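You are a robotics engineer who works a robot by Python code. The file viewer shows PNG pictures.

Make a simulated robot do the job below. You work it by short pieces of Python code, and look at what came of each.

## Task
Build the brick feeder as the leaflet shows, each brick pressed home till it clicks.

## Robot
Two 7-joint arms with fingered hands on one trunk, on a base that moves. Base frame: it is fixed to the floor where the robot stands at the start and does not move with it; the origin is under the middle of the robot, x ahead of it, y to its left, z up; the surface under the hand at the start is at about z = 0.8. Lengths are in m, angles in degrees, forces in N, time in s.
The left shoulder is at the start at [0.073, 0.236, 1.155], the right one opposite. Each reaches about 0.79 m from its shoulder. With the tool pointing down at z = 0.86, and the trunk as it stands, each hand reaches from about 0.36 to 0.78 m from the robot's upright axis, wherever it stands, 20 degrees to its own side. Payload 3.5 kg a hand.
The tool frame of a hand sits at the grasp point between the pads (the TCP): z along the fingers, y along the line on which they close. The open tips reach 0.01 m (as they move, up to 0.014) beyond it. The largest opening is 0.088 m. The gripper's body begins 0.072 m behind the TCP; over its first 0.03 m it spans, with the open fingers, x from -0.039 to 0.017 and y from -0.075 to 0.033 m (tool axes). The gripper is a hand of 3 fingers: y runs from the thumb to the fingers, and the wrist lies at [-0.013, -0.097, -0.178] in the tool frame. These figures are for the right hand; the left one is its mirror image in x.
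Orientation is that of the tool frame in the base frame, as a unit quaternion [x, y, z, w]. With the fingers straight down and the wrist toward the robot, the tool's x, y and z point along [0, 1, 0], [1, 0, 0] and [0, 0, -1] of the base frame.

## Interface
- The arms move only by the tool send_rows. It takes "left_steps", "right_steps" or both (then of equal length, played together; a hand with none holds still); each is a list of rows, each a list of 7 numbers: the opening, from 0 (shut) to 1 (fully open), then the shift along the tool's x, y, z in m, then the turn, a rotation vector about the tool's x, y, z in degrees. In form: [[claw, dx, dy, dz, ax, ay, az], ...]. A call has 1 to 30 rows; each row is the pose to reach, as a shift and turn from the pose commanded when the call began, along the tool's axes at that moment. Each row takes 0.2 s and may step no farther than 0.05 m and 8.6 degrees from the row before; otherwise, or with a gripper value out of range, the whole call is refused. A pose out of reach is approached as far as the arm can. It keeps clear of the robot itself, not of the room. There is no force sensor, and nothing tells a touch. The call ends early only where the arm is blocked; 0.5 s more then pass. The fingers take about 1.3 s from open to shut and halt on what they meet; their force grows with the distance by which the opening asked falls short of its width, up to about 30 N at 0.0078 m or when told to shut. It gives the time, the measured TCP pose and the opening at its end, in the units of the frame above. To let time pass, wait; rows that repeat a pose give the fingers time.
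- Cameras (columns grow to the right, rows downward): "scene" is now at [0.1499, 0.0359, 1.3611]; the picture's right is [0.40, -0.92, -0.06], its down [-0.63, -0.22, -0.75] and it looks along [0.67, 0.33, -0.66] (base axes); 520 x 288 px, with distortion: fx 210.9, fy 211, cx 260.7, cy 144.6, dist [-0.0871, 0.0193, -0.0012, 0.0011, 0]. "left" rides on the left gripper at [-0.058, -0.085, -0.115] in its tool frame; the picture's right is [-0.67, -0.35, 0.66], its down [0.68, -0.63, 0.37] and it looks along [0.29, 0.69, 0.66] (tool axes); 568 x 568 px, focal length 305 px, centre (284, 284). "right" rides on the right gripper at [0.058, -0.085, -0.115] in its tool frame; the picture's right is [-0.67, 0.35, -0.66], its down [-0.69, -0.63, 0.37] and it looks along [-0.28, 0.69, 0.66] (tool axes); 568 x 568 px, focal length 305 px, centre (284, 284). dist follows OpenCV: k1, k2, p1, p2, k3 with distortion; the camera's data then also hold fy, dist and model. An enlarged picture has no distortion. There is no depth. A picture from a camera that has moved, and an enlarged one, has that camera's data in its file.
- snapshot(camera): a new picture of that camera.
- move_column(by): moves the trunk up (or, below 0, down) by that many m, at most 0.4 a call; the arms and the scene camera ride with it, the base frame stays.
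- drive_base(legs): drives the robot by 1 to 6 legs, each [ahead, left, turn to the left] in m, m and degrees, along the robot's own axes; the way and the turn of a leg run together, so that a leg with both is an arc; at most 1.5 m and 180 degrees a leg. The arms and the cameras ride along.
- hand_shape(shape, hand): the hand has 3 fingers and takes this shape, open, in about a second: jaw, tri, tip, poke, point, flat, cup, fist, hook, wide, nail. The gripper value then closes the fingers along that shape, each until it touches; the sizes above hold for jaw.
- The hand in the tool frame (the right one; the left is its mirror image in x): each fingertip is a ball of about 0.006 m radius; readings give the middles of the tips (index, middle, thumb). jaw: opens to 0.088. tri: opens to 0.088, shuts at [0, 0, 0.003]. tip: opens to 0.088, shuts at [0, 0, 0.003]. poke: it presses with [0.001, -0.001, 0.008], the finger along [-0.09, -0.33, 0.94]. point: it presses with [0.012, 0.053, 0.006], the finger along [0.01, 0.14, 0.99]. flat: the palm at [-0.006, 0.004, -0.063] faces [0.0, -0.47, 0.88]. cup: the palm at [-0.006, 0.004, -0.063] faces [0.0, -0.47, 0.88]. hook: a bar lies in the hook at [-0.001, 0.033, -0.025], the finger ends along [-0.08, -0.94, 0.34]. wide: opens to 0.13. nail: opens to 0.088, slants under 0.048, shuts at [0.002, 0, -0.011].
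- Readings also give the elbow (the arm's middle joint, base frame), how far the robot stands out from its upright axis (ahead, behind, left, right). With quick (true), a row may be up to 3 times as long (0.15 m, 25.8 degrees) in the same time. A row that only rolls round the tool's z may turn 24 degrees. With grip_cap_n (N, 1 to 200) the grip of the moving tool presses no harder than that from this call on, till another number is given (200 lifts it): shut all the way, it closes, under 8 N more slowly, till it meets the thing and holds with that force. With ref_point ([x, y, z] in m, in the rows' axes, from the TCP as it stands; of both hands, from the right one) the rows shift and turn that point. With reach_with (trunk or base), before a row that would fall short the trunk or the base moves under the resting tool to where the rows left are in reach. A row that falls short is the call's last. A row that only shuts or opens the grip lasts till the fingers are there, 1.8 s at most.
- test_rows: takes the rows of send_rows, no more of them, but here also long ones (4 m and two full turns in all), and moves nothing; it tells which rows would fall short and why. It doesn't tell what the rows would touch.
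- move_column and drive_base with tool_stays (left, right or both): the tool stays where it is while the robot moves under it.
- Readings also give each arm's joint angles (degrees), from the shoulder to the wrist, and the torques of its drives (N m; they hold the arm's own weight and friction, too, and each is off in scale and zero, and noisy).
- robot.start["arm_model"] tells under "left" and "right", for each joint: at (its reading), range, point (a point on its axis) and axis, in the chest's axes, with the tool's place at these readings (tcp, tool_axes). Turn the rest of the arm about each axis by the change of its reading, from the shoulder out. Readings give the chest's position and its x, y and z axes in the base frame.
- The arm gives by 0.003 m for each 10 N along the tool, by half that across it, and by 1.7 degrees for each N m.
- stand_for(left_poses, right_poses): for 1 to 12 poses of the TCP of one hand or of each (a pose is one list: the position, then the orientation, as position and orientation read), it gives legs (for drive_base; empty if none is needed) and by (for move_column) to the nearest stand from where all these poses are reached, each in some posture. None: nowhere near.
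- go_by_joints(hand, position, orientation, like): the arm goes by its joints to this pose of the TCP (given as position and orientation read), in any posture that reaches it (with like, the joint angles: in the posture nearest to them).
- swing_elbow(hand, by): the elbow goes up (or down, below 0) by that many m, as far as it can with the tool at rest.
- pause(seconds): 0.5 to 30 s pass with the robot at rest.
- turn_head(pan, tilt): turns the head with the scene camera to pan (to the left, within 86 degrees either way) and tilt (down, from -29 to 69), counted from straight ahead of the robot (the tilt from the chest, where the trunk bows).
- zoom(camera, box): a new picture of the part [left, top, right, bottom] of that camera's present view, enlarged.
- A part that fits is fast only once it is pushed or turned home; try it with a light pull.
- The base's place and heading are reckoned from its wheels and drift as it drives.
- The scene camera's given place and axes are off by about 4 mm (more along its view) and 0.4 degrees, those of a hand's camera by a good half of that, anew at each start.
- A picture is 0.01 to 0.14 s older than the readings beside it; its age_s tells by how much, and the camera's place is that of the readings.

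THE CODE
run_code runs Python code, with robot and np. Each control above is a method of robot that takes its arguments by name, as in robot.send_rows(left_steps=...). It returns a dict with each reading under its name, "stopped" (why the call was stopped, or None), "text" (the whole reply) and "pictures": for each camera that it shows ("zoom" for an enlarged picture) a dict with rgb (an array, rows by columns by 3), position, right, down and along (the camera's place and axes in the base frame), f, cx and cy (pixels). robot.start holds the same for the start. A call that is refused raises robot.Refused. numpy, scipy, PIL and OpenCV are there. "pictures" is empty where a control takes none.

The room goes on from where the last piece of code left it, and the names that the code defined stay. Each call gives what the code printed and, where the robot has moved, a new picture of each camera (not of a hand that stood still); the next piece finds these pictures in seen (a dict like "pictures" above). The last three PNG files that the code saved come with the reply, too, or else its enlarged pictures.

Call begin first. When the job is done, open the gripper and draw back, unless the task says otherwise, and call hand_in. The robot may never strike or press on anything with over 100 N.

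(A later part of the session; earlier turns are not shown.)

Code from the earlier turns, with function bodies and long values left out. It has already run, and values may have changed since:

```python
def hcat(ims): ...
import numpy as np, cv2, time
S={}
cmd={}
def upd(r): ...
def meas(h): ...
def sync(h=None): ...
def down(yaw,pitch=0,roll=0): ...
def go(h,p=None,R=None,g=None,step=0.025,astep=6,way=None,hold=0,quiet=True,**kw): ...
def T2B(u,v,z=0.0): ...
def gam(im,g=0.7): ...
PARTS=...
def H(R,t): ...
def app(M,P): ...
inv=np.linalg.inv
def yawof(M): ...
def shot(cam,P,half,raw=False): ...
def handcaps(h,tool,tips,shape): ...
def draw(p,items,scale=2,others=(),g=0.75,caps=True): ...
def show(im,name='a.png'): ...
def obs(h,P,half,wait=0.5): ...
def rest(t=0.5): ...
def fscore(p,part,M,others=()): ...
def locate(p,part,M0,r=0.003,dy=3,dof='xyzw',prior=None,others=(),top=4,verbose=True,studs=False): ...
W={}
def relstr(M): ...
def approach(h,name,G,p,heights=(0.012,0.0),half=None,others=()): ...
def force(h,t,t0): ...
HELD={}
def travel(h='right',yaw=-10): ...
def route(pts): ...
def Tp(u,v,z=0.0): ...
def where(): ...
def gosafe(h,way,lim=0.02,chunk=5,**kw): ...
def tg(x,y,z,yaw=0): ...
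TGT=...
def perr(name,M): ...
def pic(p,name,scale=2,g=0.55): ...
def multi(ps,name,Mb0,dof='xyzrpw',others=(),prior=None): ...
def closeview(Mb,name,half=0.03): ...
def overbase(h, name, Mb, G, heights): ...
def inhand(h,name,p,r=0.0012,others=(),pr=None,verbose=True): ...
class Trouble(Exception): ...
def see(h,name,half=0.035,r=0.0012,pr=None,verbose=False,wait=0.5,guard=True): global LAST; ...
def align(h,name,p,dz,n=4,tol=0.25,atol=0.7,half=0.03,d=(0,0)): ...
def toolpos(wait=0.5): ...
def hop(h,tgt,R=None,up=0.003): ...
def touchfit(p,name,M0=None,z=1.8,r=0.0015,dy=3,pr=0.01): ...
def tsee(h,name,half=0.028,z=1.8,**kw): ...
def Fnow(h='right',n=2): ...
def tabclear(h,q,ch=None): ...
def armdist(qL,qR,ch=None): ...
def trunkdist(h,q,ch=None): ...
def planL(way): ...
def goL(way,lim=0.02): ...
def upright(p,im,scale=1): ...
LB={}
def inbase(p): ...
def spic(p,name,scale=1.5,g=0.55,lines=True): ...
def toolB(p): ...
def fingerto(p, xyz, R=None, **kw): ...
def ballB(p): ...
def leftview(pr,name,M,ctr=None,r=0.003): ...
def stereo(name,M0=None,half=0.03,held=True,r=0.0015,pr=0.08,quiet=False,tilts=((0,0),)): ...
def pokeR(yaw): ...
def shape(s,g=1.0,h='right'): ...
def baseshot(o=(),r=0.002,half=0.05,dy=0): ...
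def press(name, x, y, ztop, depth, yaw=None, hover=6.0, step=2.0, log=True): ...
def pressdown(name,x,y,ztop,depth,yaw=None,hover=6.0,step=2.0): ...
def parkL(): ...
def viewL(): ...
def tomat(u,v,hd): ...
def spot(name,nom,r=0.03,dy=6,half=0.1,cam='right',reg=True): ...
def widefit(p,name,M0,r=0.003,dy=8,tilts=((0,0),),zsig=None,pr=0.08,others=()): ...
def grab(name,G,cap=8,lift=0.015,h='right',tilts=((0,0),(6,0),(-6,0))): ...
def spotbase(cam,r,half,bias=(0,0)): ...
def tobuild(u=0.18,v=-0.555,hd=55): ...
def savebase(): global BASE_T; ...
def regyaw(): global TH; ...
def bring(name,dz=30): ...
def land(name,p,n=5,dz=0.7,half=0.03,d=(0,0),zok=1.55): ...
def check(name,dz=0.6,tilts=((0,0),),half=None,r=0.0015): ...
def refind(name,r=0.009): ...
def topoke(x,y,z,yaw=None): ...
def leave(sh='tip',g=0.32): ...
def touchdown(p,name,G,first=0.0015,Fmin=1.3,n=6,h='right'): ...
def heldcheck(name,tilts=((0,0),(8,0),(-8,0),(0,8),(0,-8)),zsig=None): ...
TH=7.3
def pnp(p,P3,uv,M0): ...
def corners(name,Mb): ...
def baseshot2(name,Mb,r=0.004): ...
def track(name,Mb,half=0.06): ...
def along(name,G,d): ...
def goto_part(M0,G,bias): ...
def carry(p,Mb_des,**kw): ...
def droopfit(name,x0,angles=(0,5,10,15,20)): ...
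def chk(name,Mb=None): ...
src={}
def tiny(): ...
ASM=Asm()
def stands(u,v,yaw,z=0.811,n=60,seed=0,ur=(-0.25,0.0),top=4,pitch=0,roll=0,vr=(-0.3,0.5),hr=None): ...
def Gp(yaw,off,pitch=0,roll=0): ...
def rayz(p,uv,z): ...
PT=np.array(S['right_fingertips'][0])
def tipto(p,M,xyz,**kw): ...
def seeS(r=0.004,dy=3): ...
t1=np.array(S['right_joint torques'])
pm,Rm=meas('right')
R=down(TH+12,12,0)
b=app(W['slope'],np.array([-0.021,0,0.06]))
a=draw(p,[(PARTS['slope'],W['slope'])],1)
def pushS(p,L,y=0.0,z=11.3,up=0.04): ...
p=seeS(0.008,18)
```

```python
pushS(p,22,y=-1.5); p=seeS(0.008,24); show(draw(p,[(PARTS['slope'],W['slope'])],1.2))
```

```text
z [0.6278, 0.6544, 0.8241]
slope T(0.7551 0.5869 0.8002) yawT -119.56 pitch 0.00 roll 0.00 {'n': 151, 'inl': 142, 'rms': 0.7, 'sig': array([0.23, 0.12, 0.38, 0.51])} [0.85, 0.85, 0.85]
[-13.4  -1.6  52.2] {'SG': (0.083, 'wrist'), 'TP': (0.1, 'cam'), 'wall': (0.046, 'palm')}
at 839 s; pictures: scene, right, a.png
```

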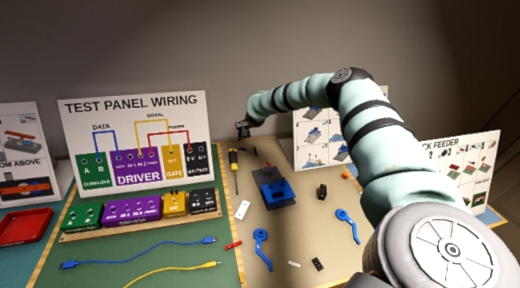

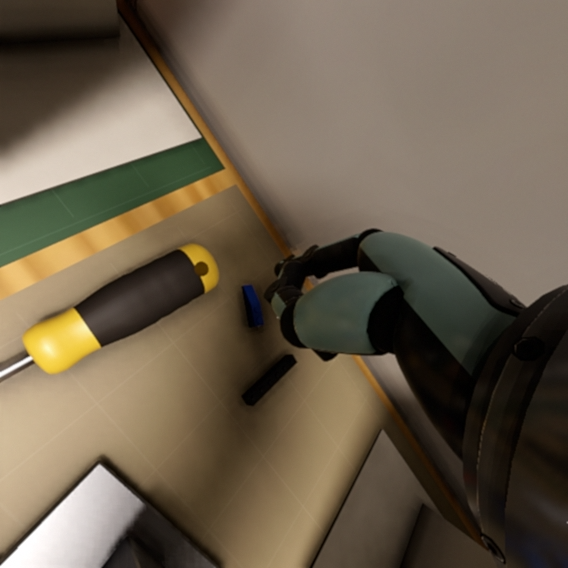

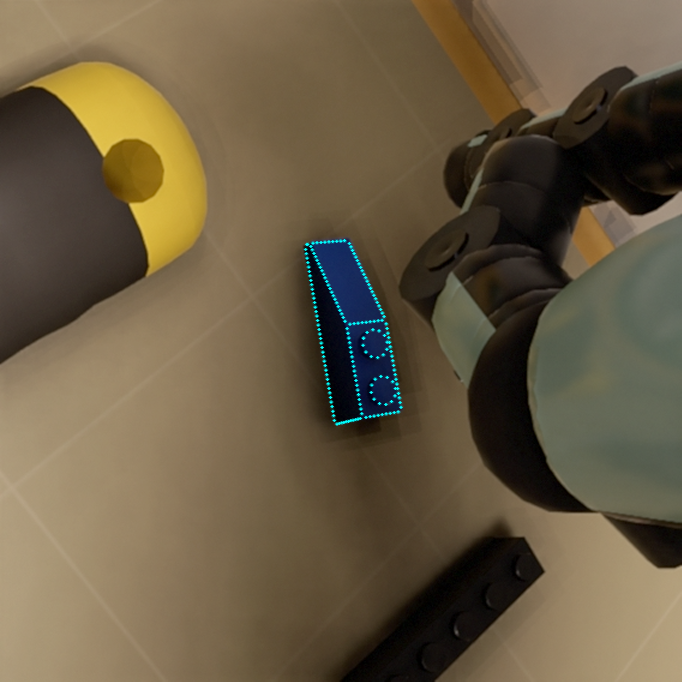

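```python
gosafe('right',[(Tp(0.70,0.57,0.90),down(TH-5,0,5))])
shape('tip'); go('right',g=0.22,hold=1,grip_cap_n=8)
G=Gp(90,(0.0045,0,0.011),0,8); Td=W['slope']@G; print(yawof(W['slope'])-TH)
gosafe('right',[(Td[:3,3]+[0,0,0.06]+T2B(-0.01,-0.01),Td[:3,:3]),(Td[:3,3]+[0,0,0.035],None)])
p=obs('right',W['slope'][:3,3],0.04); W['slope']=locate(p,PARTS['slope'],W['slope'],r=0.004,dy=3,top=3)
show(draw(p,[(PARTS['slope'],W['slope'])],1.2))
```

```text
plan q [  98.   74. -121.   88.   72.  -40.   99.] err 0.0 {'SG': (0.094, 'flange'), 'TP': (0.109, 'cam'), 'wall': (0.058, 'palm')}
arrived q [99.8, 74.2, -122.2, 89.1, 71.4, -39.3, 100.0] {'SG': (0.098, 'flange'), 'TP': (0.126, 'cam'), 'wall': (0.077, 'palm')}
-119.55811067426275
plan q [  90.   56. -120.   64.   83.  -47.  118.] err 0.0 {'SG': (0.099, 'flange'), 'TP': (0.028, 'cam'), 'wall': (0.028, 'palm')}
arrived q [90.5, 57.3, -118.8, 66.6, 80.2, -48.5, 120.2] {'SG': (0.106, 'flange'), 'TP': (0.031, 'cam'), 'wall': (0.032, 'palm')}
slope T(0.7537 0.5871 0.8002) yawT -120.73 pitch 0.00 roll 0.00 {'n': 96, 'inl': 79, 'rms': 0.58, 'sig': array([0.18, 0.16, 0.39, 0.49])} [0.87, 0.87, 0.87]
at 846 s; pictures: scene, right, a.png
```

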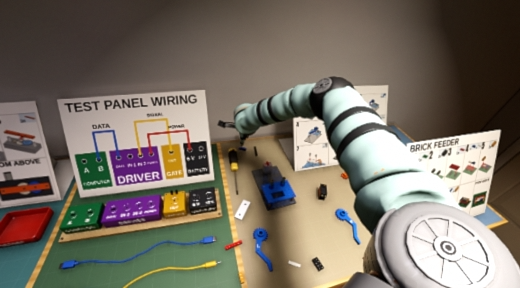

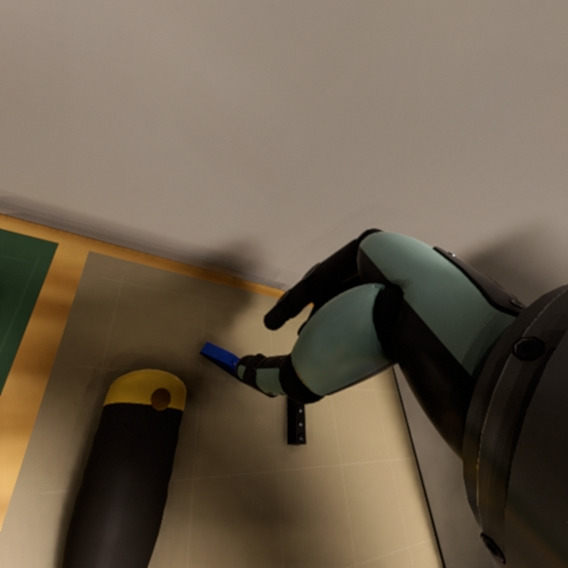

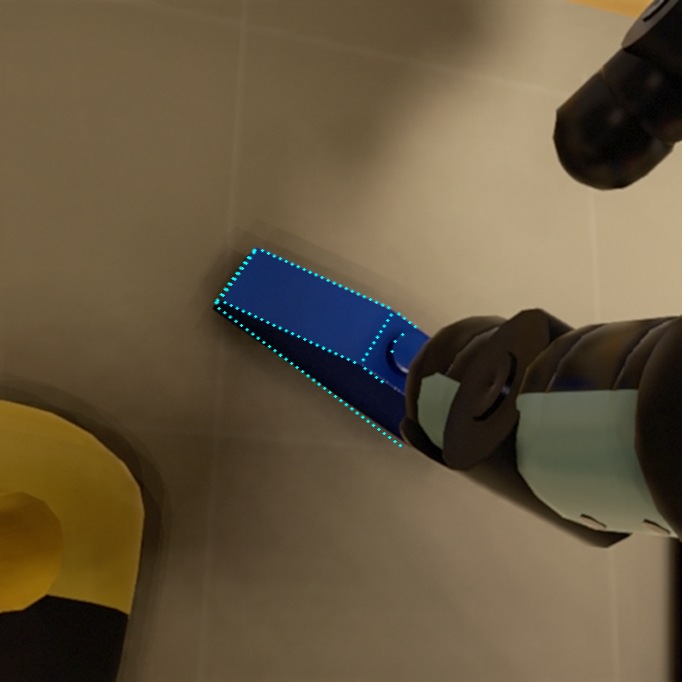

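```python
p=approach('right','slope',G,p,heights=(0.014,0.0))
print(np.round(app(inv(W['slope'])@p['tool'],p['tips'][[0,2]])*1000,1))
show(draw(p,[(PARTS['slope'],W['slope'])],1.2))
```

```text
slope T(0.7553 0.5873 0.8002) yawT -121.10 pitch 0.00 roll 0.00 {'n': 95, 'inl': 76, 'rms': 0.65, 'sig': array([0.19, 0.16, 0.37, 0.38])} [0.85, 0.85, 0.85]
  dz 0.014 err mm [-0.61  0.09 14.82] deg [0.09 0.08 0.46] {'SG': (0.115, 'flange'), 'TP': (0.026, 'cam'), 'wall': (0.032, 'palm')}
slope T(0.7533 0.5865 0.8003) yawT -120.54 pitch 0.00 roll 0.00 {'n': 122, 'inl': 98, 'rms': 0.77, 'sig': array([0.19, 0.18, 0.35, 0.3 ])} [0.82, 0.81, 0.81]
  dz 0.0 err mm [-0.56 -0.09 -1.  ] deg [ 0.01 -0.19 -0.66] {'SG': (0.115, 'wrist'), 'TP': (0.023, 'cam'), 'wall': (0.032, 'palm')}
[[  3.9  16.1   7.4]
 [  3.3 -16.3   6.5]]
at 848 s; pictures: scene, right, a.png
```

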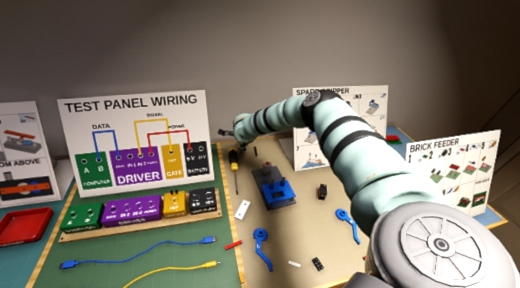

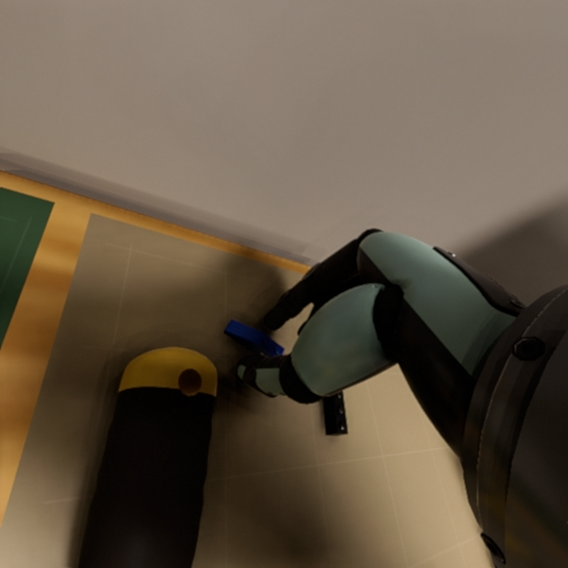

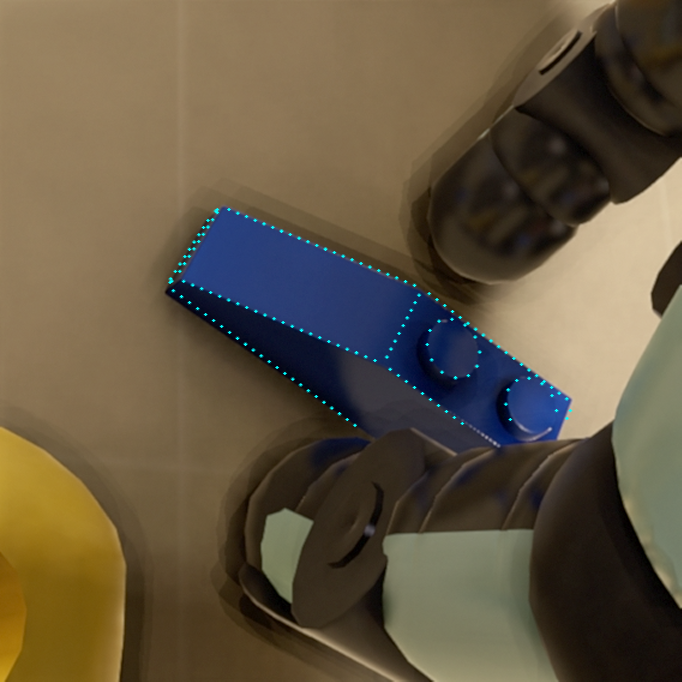

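```python
p,s=grab('slope',G,cap=6,lift=0.015)
print(S['right_fingertips'])
```

```text
closed w 0.0005 sc 0.83 mm [ 0.39 -0.13  0.59] deg [-4.17  2.27  1.12] tips in part [[2.5, 7.5, 7.1], [3.2, -8.1, 7.3]]
lifted w 0.0017 sc 0.80 mm [ 0.14 -0.3   0.68] deg [-6.33  4.58  2.76]
[[0.0009, 0.0079, 0.0041], [-0.007, -0.0021, -0.0485], [0.0005, -0.0084, 0.0022]]
at 852 s; pictures: scene, right, a.png
```

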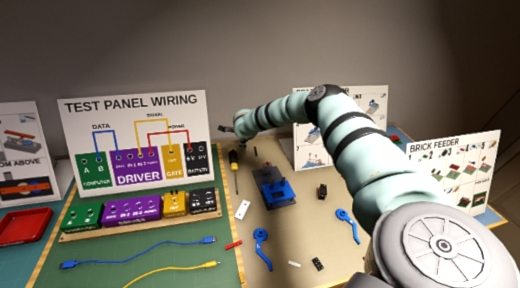

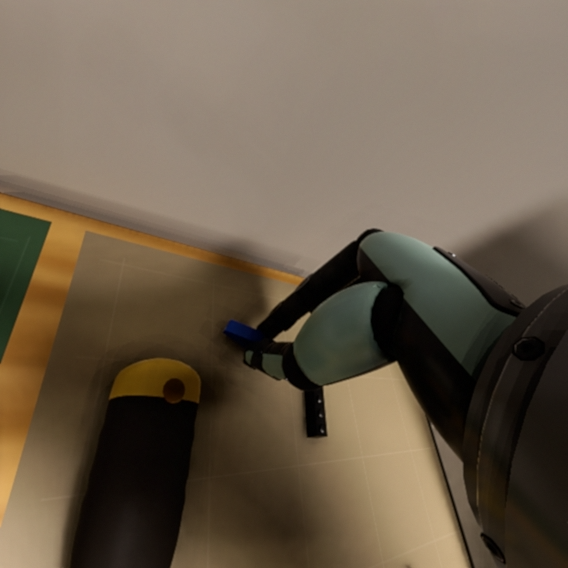

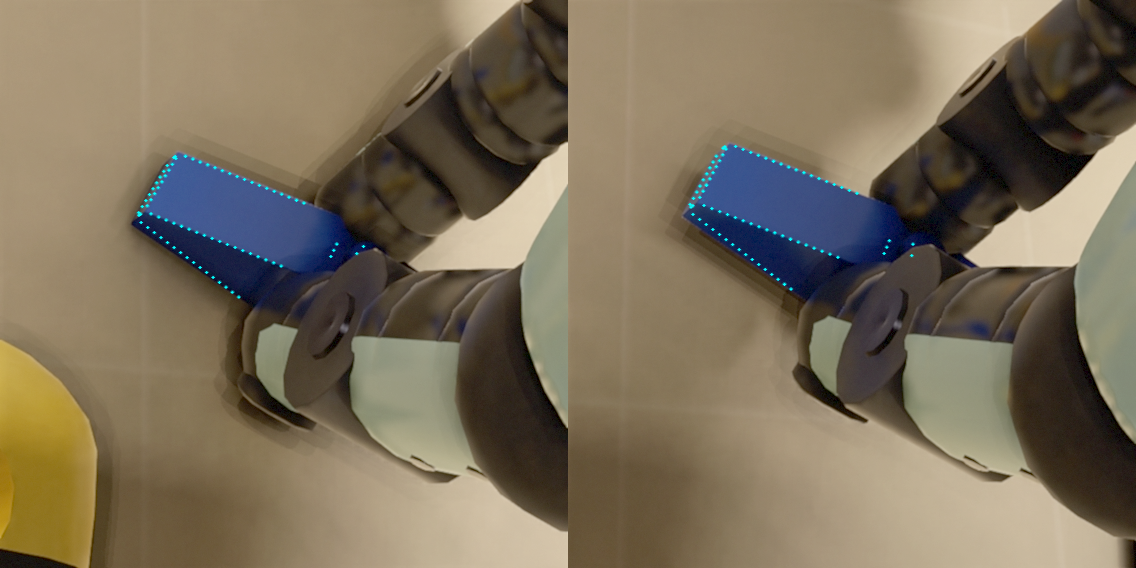

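```python
a=p
upd(robot.pause(seconds=25))
p,s=heldcheck('slope',tilts=((0,0),)); print(relstr(G@HELD['right']),S['right_fingertips'])
show(hcat([gam(a['rgb'],0.6),gam(p['rgb'],0.6)]))
```

```text
held sc 0.86 T(0.7550 0.5873 0.8159) yawT -122.56 pitch 6.02 roll -1.85 w 0.0037
mm [-0.48  0.52  0.68] deg [-1.73  6.04 -1.29] [[0.0014, 0.0071, 0.0029], [-0.007, -0.0021, -0.0485], [0.0007, -0.0078, 0.0025]]
at 878 s; pictures: scene, a.png
```

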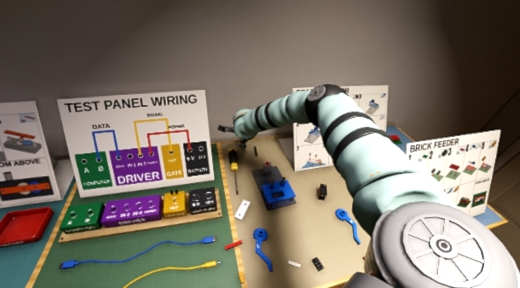

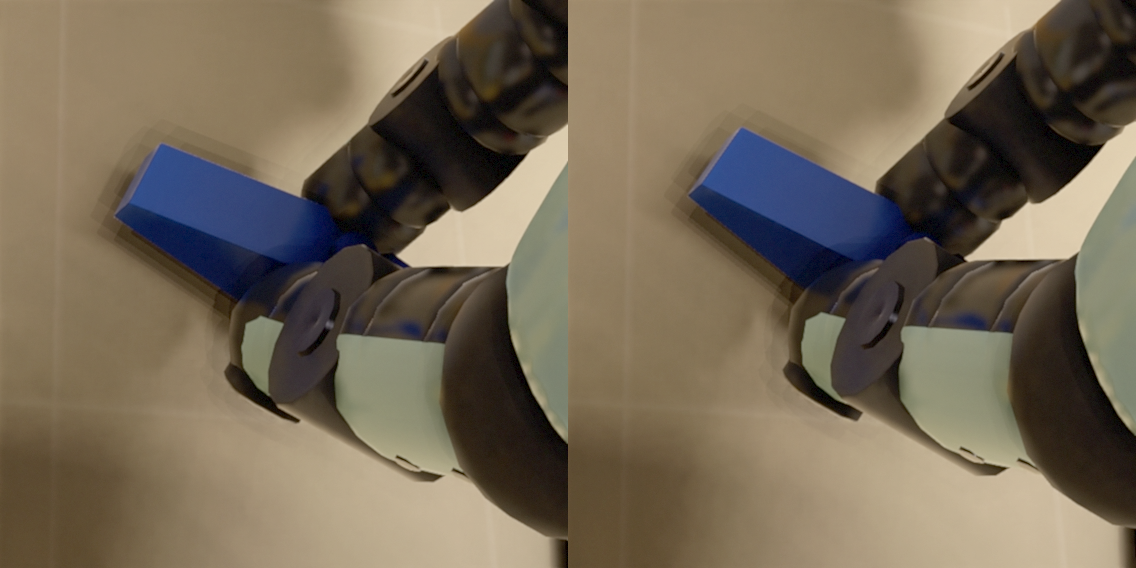

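```python
a=p
upd(robot.pause(seconds=30))
p,s=heldcheck('slope',tilts=((0,0),)); print(relstr(G@HELD['right']),S['right_fingertips'])
show(hcat([gam(a['rgb'],0.6),gam(p['rgb'],0.6)]))
```

```text
held sc 0.84 T(0.7542 0.5882 0.8159) yawT -119.95 pitch 5.32 roll -5.81 w 0.001
mm [-0.87 -0.62  0.68] deg [-5.82  5.24  1.48] [[0.0014, 0.0066, 0.0039], [-0.0069, -0.0018, -0.0502], [0.0007, -0.0078, 0.0025]]
at 908 s; pictures: scene, a.png
```

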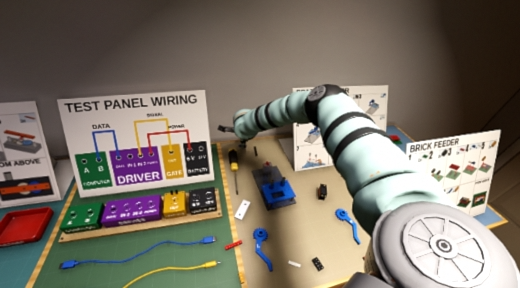

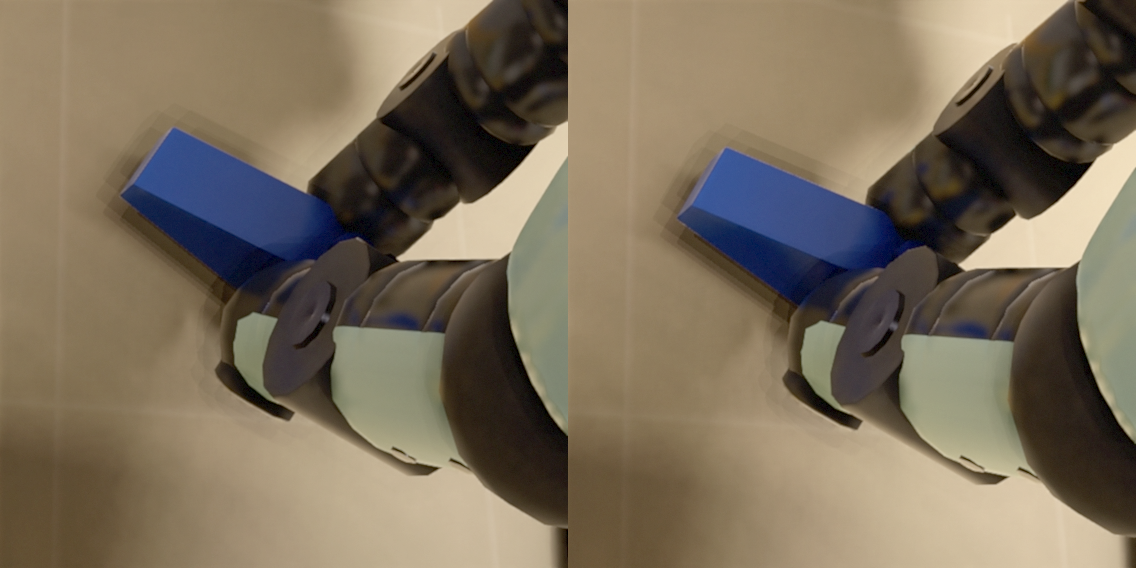

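```python
def jit(n=6):
    ims=[];o=[]
    for i in range(n):
        rest(0.5); t=np.array(S['right_fingertips']); o.append([S['right_grip_width']*1000,*(t[0]*1000),*(t[2]*1000)])
        q=shot('right',app(H(cmd['right'][1],cmd['right'][0]),HELD['right'][:3,3]),0.028); ims.append(cv2.resize(gam(q['rgb'],0.6),None,fx=0.5,fy=0.5,interpolation=cv2.INTER_AREA))
    print(np.round(o,1)); return hcat(ims)
a=jit()
go('right',hold=2,grip_cap_n=3); rest(2)
b=jit()
show(np.vstack([a,b]))
```

```text
[[ 1.   1.4  6.6  3.9  0.7 -7.8  2.5]
 [ 1.   1.4  6.6  3.9  0.7 -7.8  2.5]
 [ 1.   1.4  6.6  3.9  0.7 -7.8  2.5]
 [ 1.   1.4  6.6  3.9  0.7 -7.8  2.5]
 [ 1.   1.4  6.6  3.9  0.7 -7.8  2.5]
 [ 1.   1.4  6.6  3.9  0.7 -7.8  2.5]]
[[ 2.   0.6  8.3  3.9  1.  -8.1  3.5]
 [ 4.1  0.6  8.3  3.9 -0.4 -8.6  2.3]
 [ 4.2  1.7  6.6  4.3 -0.4 -8.6  2.3]
 [ 4.2  1.7  6.6  4.3 -0.4 -8.6  2.3]
 [ 3.1  1.1  8.7  4.5 -0.4 -8.6  2.3]
 [ 3.1  1.1  8.7  4.5 -0.4 -8.6  2.3]]
at 917 s; pictures: scene, a.png
```

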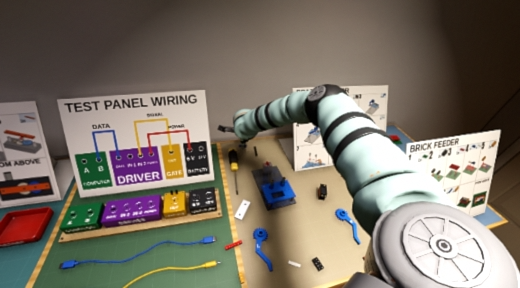

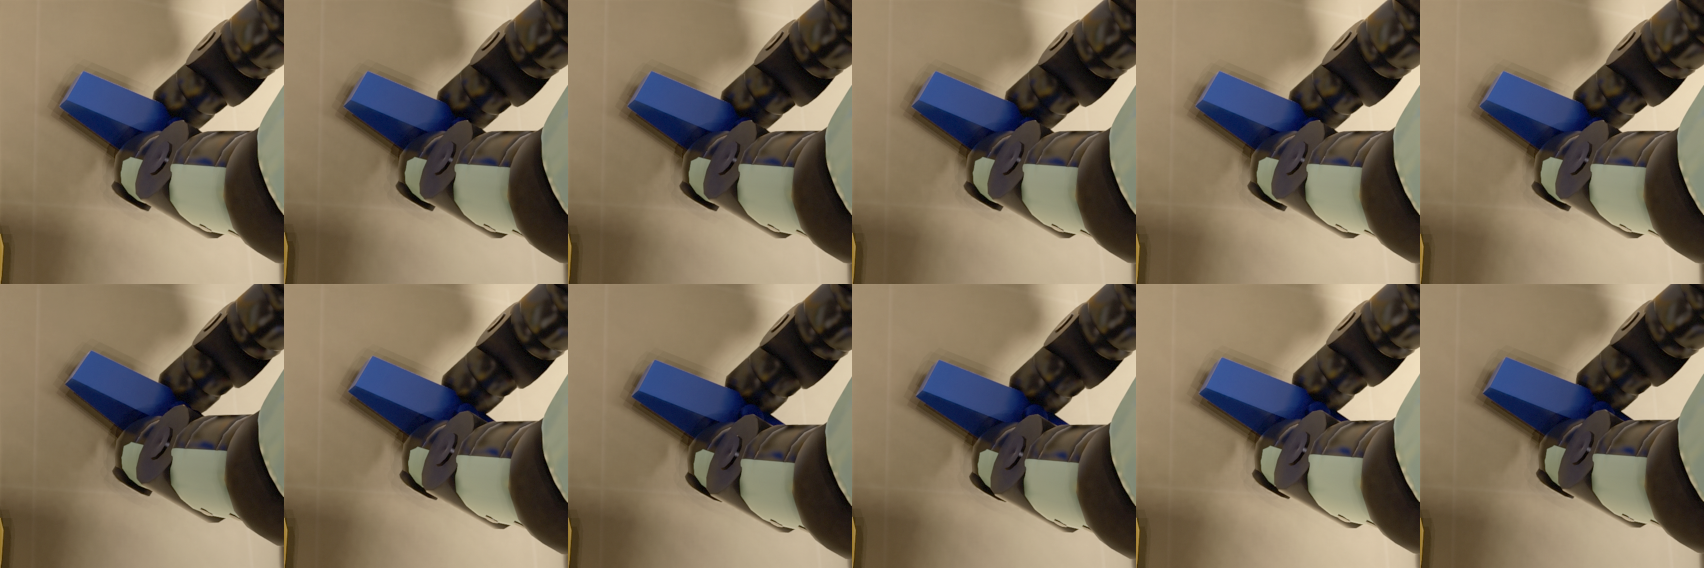

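```python
go('right',hold=2,grip_cap_n=7); rest(1)
def jit(n=6,dt=0.5):
    ims=[];o=[]
    for i in range(n):
        rest(dt); t=np.array(S['right_fingertips']); o.append([S['right_grip_width']*1000,*(t[0]*1000),*(t[2]*1000)])
        q=shot('right',app(H(cmd['right'][1],cmd['right'][0]),HELD['right'][:3,3]),0.028); ims.append(cv2.resize(gam(q['rgb'],0.6),None,fx=0.5,fy=0.5,interpolation=cv2.INTER_AREA))
        M,s=widefit(q,'slope',q['tool']@HELD['right'],r=0.001,dy=2); print(round(s,2),relstr(G@inv(q['tool'])@M))
    print(np.round(o,1)); return hcat(ims)
a=jit(6,1.0); b=jit(6,3.0)
show(np.vstack([a,b]))
```

```text
0.83 mm [-0.63  0.07  0.68] deg [-4.38  5.66  1.42]
0.82 mm [-0.63  0.07  0.68] deg [-4.38  5.67  1.41]
0.84 mm [-0.63  0.07  0.68] deg [-4.39  5.68  1.41]
0.82 mm [-0.63  0.07  0.68] deg [-4.33  5.69  1.42]
0.83 mm [-0.63  0.07  0.68] deg [-4.32  5.67  1.43]
0.83 mm [-0.62  0.08  0.68] deg [-4.31  5.59  1.38]
[[ 2.8  1.3  6.7  4.5  1.2 -8.2  2.5]
 [ 2.8  1.3  6.7  4.5  1.2 -8.2  2.5]
 [ 2.8  1.3  6.7  4.5  1.2 -8.2  2.5]
 [ 2.8  1.3  6.7  4.5  1.2 -8.2  2.5]
 [ 2.8  1.3  6.7  4.5  1.2 -8.2  2.5]
 [ 2.8  1.3  6.7  4.5  1.2 -8.2  2.5]]
0.85 mm [-0.04  0.59  0.68] deg [-5.88  5.05  0.79]
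0.85 mm [-0.03  0.59  0.68] deg [-5.87  5.02  0.77]
0.85 mm [-0.04  0.58  0.68] deg [-5.9   5.05  0.79]
0.85 mm [-0.03  0.59  0.68] deg [-5.86  4.97  0.74]
0.84 mm [-0.05  0.59  0.68] deg [-5.92  5.09  0.82]
0.85 mm [-0.04  0.59  0.68] deg [-5.89  5.06  0.81]
[[ 1.7  1.1  7.   3.5  1.6 -6.1  3. ]
 [ 1.7  1.1  7.   3.5  1.6 -6.1  3. ]
 [ 1.7  1.1  7.   3.5  1.6 -6.1  3. ]
 [ 1.7  1.1  7.   3.5  1.6 -6.1  3. ]
 [ 1.7  1.1  7.   3.5  1.6 -6.1  3. ]
 [ 1.7  1.1  7.   3.5  1.6 -6.1  3. ]]
at 943 s; pictures: scene, a.png
```

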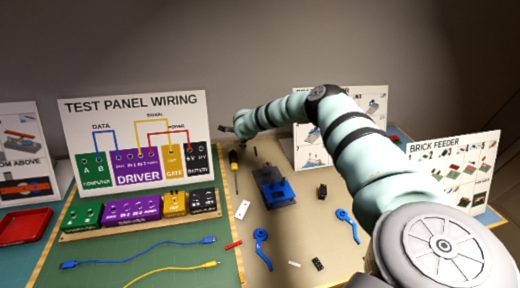

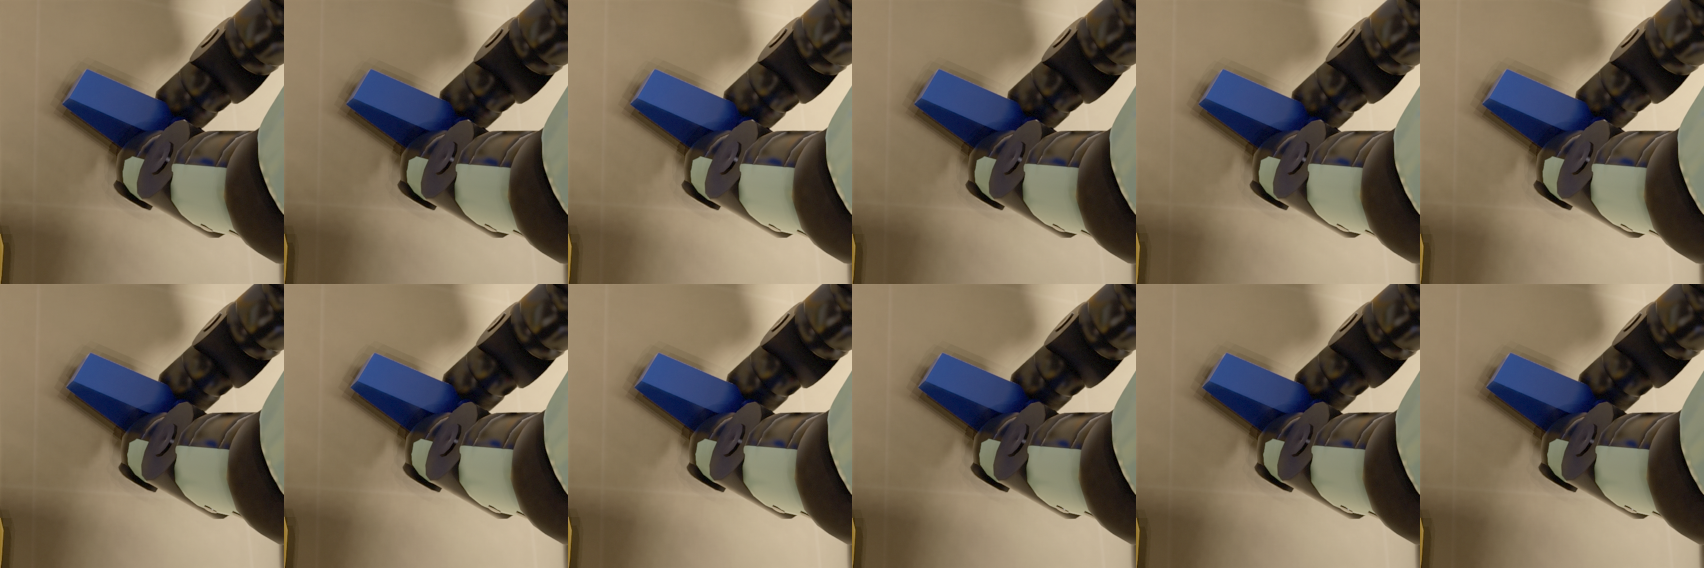

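```python
ok=gosafe('right',[(cmd['right'][0]+T2B(-0.01,-0.015,0.05),None),(Tp(0.62,0.56,0.98),down(TH-5,0,0)),(Tp(0.55,0.56,1.15),None)])
ok=ok and travel()
p,s=heldcheck('slope',tilts=((0,0),))
if ok and s>0.6:
    tobuild(); regyaw(); p,s=heldcheck('slope',tilts=((0,0),)); print(relstr(G@HELD['right']))
show(draw(p,[(PARTS['slope'],W['slope'])],1))
```

```text
plan q [ 136.  101. -111.  122.  109.  -95.  102.] err 0.0 {'SG': (0.098, 'palm'), 'TP': (0.037, 'cam'), 'wall': (0.034, 'palm')}
arrived q [132.5, 101.2, -108.3, 122.7, 109.1, -95.5, 102.7] {'SG': (0.097, 'palm'), 'TP': (0.097, 'cam'), 'wall': (0.075, 'palm')}
plan q [ 134.   64. -101.  118.  114.  -88.  116.] err 0.0 {}
held sc 0.82 T(0.4712 0.7892 1.1500) yawT -75.10 pitch -2.83 roll -5.17 w 0.0017
base T [-0.1708  0.7142] -0.4 None
base T [-0.1578 -0.553 ] 57.2 None
asm T(0.6905 -0.1130 0.8000) yawT -96.87 pitch 0.00 roll 0.00 {'n': 1835, 'inl': 1658, 'rms': 0.75, 'sig': array([0.2 , 0.19, 0.38])} [0.86, 0.86, 0.85, 0.85]
OFF [-0.0358  0.0003  0.    ] (array([-0.122 , -0.5533]), np.float64(57.2))
base T [ 0.1445 -0.5482] 54.6 None
asm T(0.7159 -0.1257 0.8000) yawT -97.50 pitch 0.00 roll 0.00 {'n': 1993, 'inl': 1696, 'rms': 0.72, 'sig': array([0.05, 0.06, 0.1 ])} [0.86, 0.86, 0.86, 0.86]
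OFF [-0.0307  0.0036  0.    ] (array([ 0.175 , -0.5518]), np.float64(54.6))
TH 6.66 (array([ 0.1783, -0.556 ]), np.float64(55.0))
held sc 0.87 T(0.5409 -0.2505 1.1482) yawT -44.60 pitch -2.93 roll -7.02 w 0.0037
mm [-0.17  0.87  0.57] deg [-7.12  4.98  0.73]
at 971 s; pictures: scene, right, left, a.png
```

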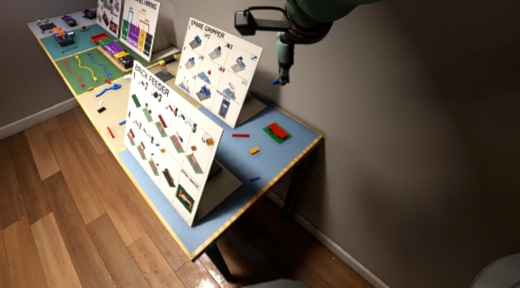

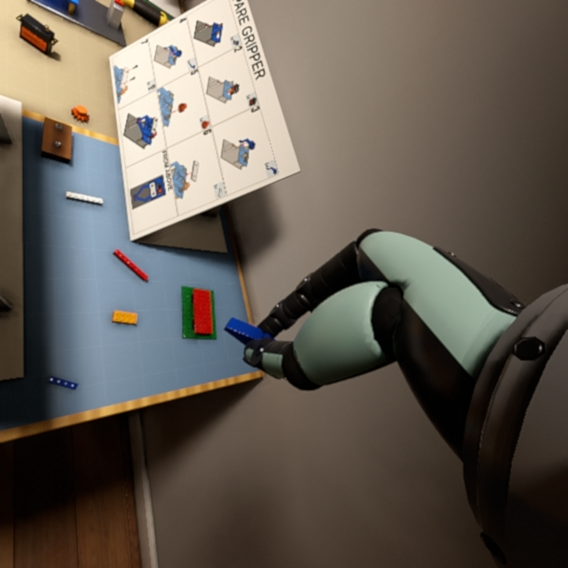

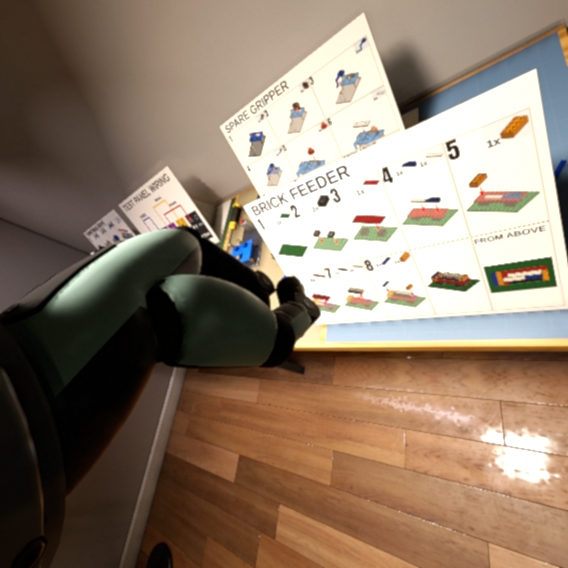

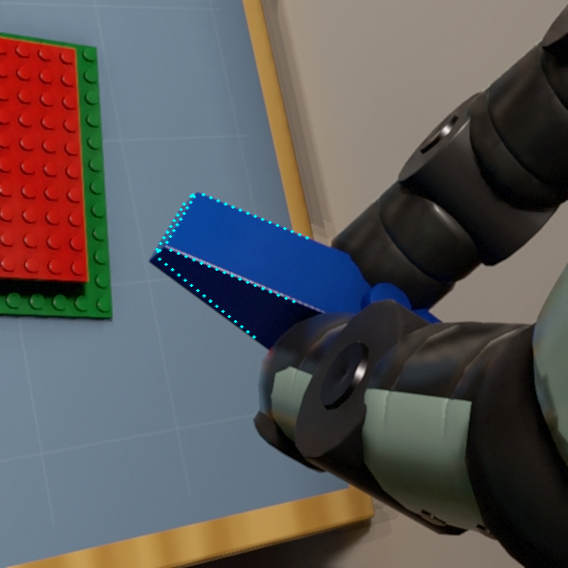

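```python
ok=bring('slope'); print(ok)
if ok:
    viewL()
    p,s=heldcheck('slope',tilts=((0,0),)); refind('slope')
    p=stereo('slope',half=0.04)
    show(spic(p,'slope',1.4,lines=False),'b.png'); show(spic(p,'slope',1.4))
```

```text
plan q [ 100.   24. -125.   61.  102.  -81.  153.] err 0.0 {'wall': (0.081, 'palm'), 'BF': (0.074, 'wrist'), 'SG': (0.096, 'cam')}
right at [ 0.6047 -0.1335  1.1176] err mm [-0.1 -3.3 -0.7] deg [ 0.13  0.02 -0.09] w 0.0037 elbow [0.6288, -0.4415, 1.3845]
right at [ 0.6732 -0.0855  0.9014] err mm [-2.6 -1.6 -0.2] deg [-0.08  0.18  0.21] w 0.0037 elbow [0.6076, -0.3314, 1.2424]
arrived q [101.0, 25.7, -124.6, 64.2, 101.4, -81.9, 155.0] {'BF': (0.072, 'wrist'), 'wall': (0.086, 'palm'), 'SG': (0.104, 'cam')}
True
ikerr 0.000 leaf 0.074 table 0.058 arm 0.027 trunk 0.004 margin 9 [  97.   14. -106.  109.   66. -106.  144.]
left arrived [94.2, 15.1, -103.2, 109.4, 66.1, -108.5, 142.9] [0.075 0.063 0.065]
held sc 0.87 T(0.7007 -0.1535 0.8450) yawT -91.76 pitch 1.00 roll 1.38 w 0.0035
slope stereo [ 2.79 -4.03 28.85] [2.7 1.5 0.2] sc [0.92 0.43] lb 0.71 | tool [31.  -9.8 55.2] cmd-tool [2.6 1.4 0.9] base (0.7121 -0.1274 -97.1 w 0.0028
at 990 s; pictures: scene, right, left, b.png, a.png
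```

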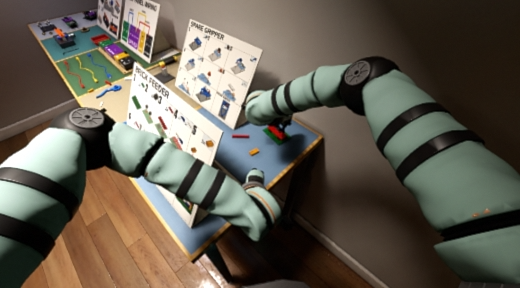

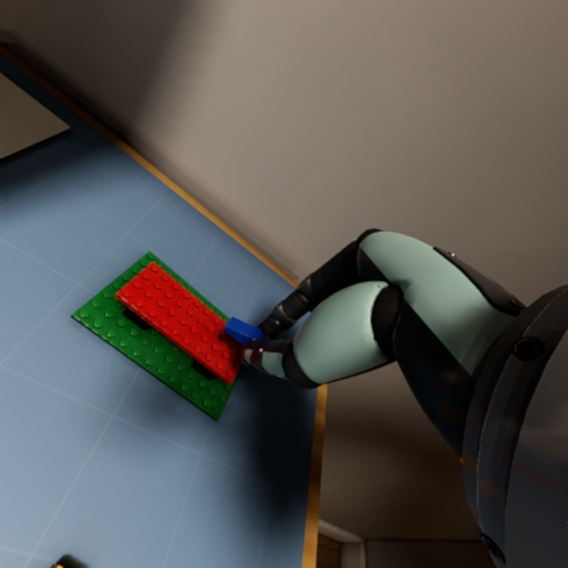

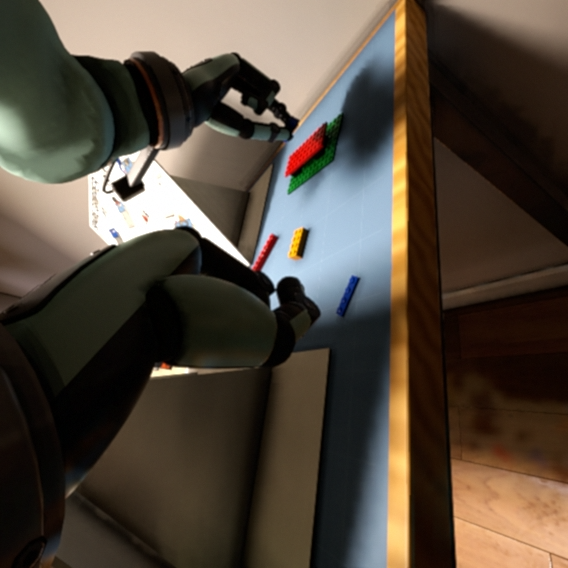

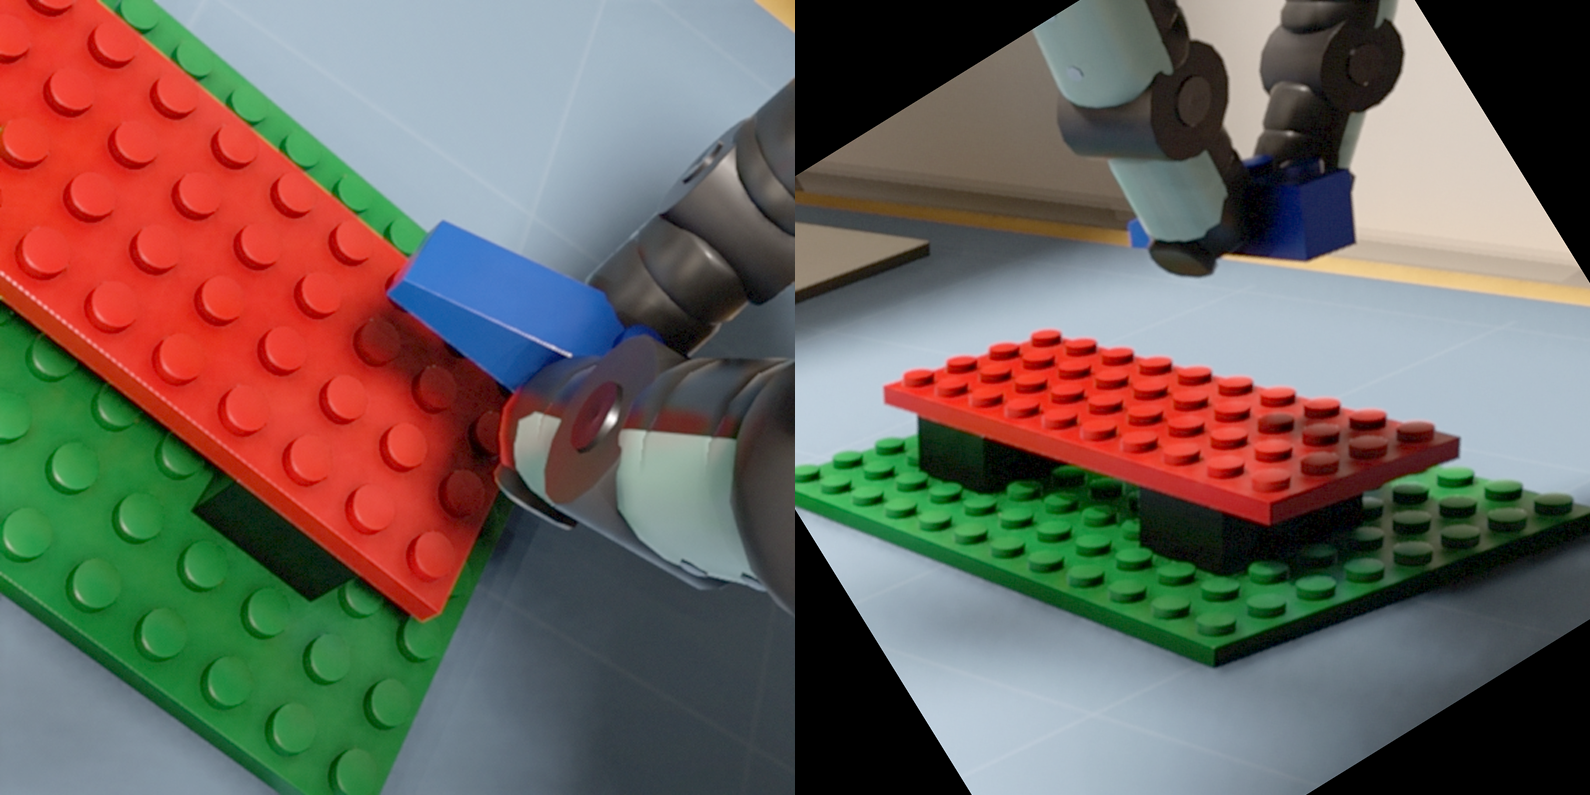

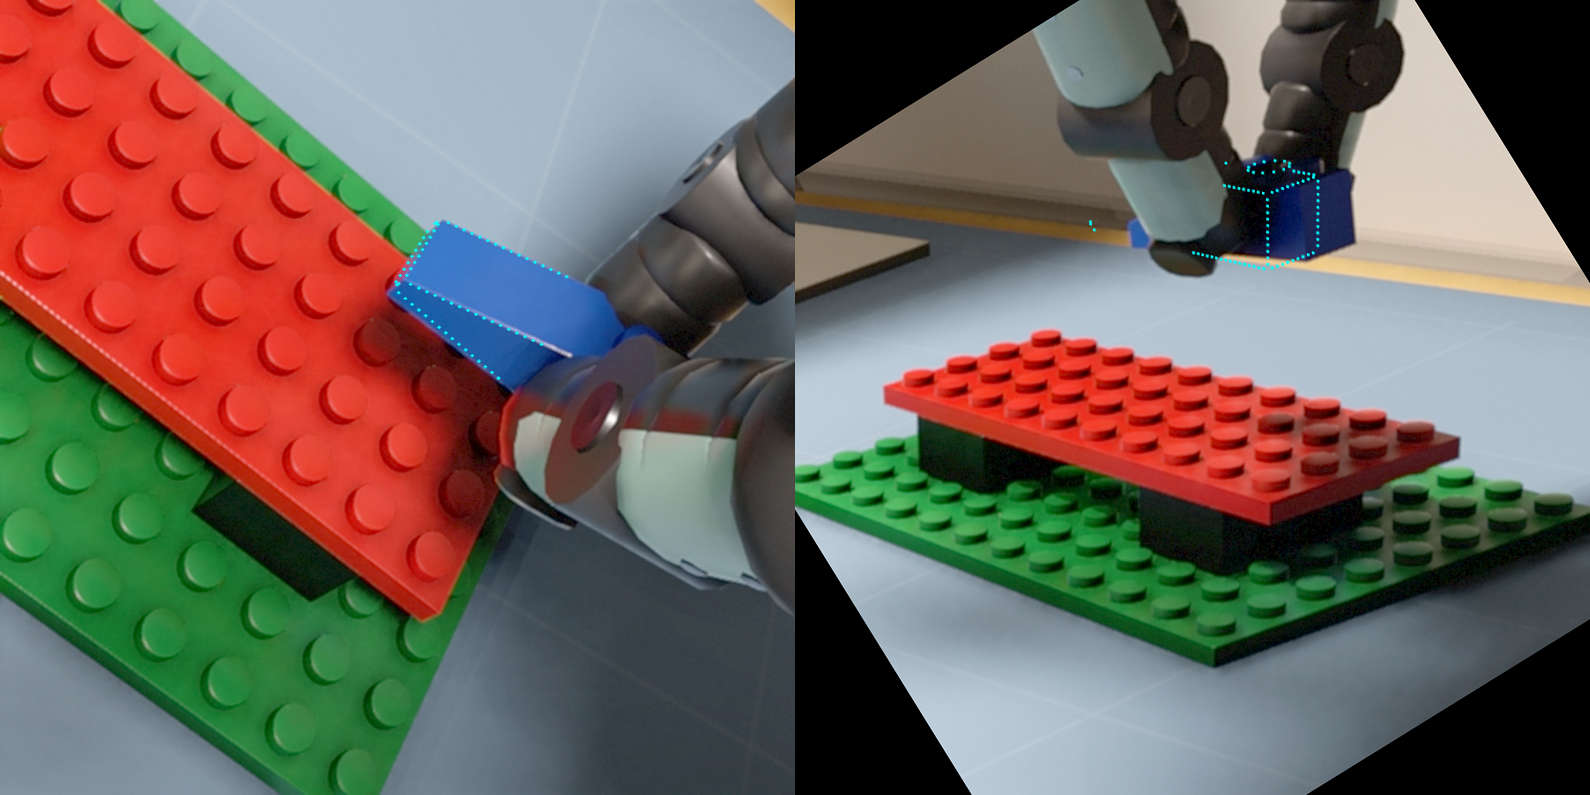

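```python
code=src['Part'][1].replace('(-a,0.0017)','(-a,0.0032)').replace('class Part','class Part2')
print(code[:300]); exec(code)
o=PARTS['slope']; import inspect
PARTS['slope']=Part2(o.name,4,1,0.0096,o.col,slope=True)
pl=LB['last']; print(pl['d'])
show(hcat([draw(p,[(ASM,p['B'])],1.3),upright(pl,draw(pl,[(ASM,pl['B'])],1.3))]))
```

```text
class Part2:
    def __init__(s,name,nx,ny,h,col,studs=True,slope=False):
        s.name=name; s.nx=nx; s.ny=ny; s.h=h; s.col=col
        a=nx*PITCH/2-0.0001; b=ny*PITCH/2-0.0001; s.a=a; s.b=b
        prof=[(-a,0),(a,0),(a,h),(-a,h)] if not slope else [(-a,0),(a,0),(a,h),(0,h),(-a,0.0032)]
        n
[-0.0992  4.7474 -1.4274]
at 990 s; pictures: a.png
```

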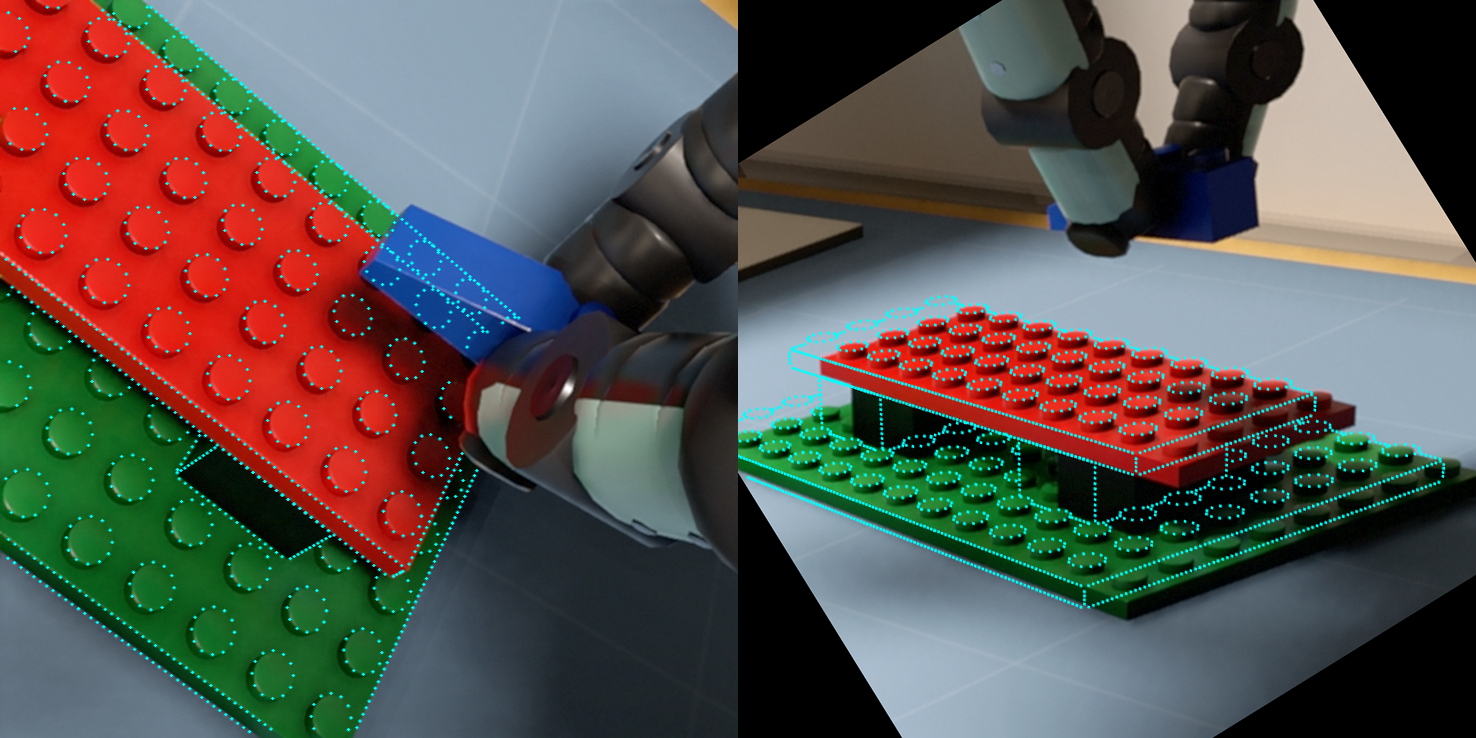

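```python
code='''
LB['off']=np.zeros(3)
def leftview(pr,name,M,ctr=None,r=0.002):
    Bl=pr['B'].copy(); Bl[:3,3]+=LB['off']
    c=app(Bl,TGT[name][:3,3]*[0.6,0.6,1]+[0,0,0.003]) if ctr is None else ctr
    pl=shot('left',c,0.052)
    pl['xcaps']=handcaps('right',pr['tool'],pr['tips'],pr['shape'])
    X=Bl@inv(pr['B']); o=[(PARTS[name],X@M)] if M is not None else []
    f=lambda B,r,top,st:locate(pl,ASM,B,r=r,dy=0,prior=dict(z=0.0015,x=0.002,y=0.002),top=top,others=o,verbose=False,studs=st)
    B1=f(Bl,r,3,True); s=fscore(pl,ASM,B1,o)
    if LB.get('wide',True) or s<LB.get('s',0.8)-0.05:
        B2=f(Bl,0.010,6,False); s2=fscore(pl,ASM,B2,o)
        if s2>s: B1,s=B2,s2
        LB['wide']=False; LB['s']=s
    Bl=B1; pl['B']=Bl; pl['sb']=s; pl['d']=(Bl[:3,3]-pr['B'][:3,3])*1000; LB['off']=pl['d']/1000
    X=Bl@inv(pr['B']); pl['xcaps']=[(app(X,A),app(X,B),r_) for A,B,r_ in pl['xcaps']]; LB['last']=pl
    return pl
_viewL=viewL
def viewL():
    LB['wide']=True; LB['off']=np.zeros(3); return _viewL()
'''
open('lib35.py','w').write(code); exec(code)
LB['wide']=True
p=stereo('slope',half=0.04); print(LB['off'])
show(spic(p,'slope',1.4))
```

```text
slope stereo [ 2.65 -5.27 29.94] [ 2.4 -3.1 -0.6] sc [0.93 0.77] lb 0.87 | tool [31.  -9.8 55.2] cmd-tool [2.6 1.4 0.9] base (0.7121 -0.1274 -97.1 w 0.0028
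[ 0.001  -0.0018 -0.002 ]
at 990 s; pictures: scene, a.png
```

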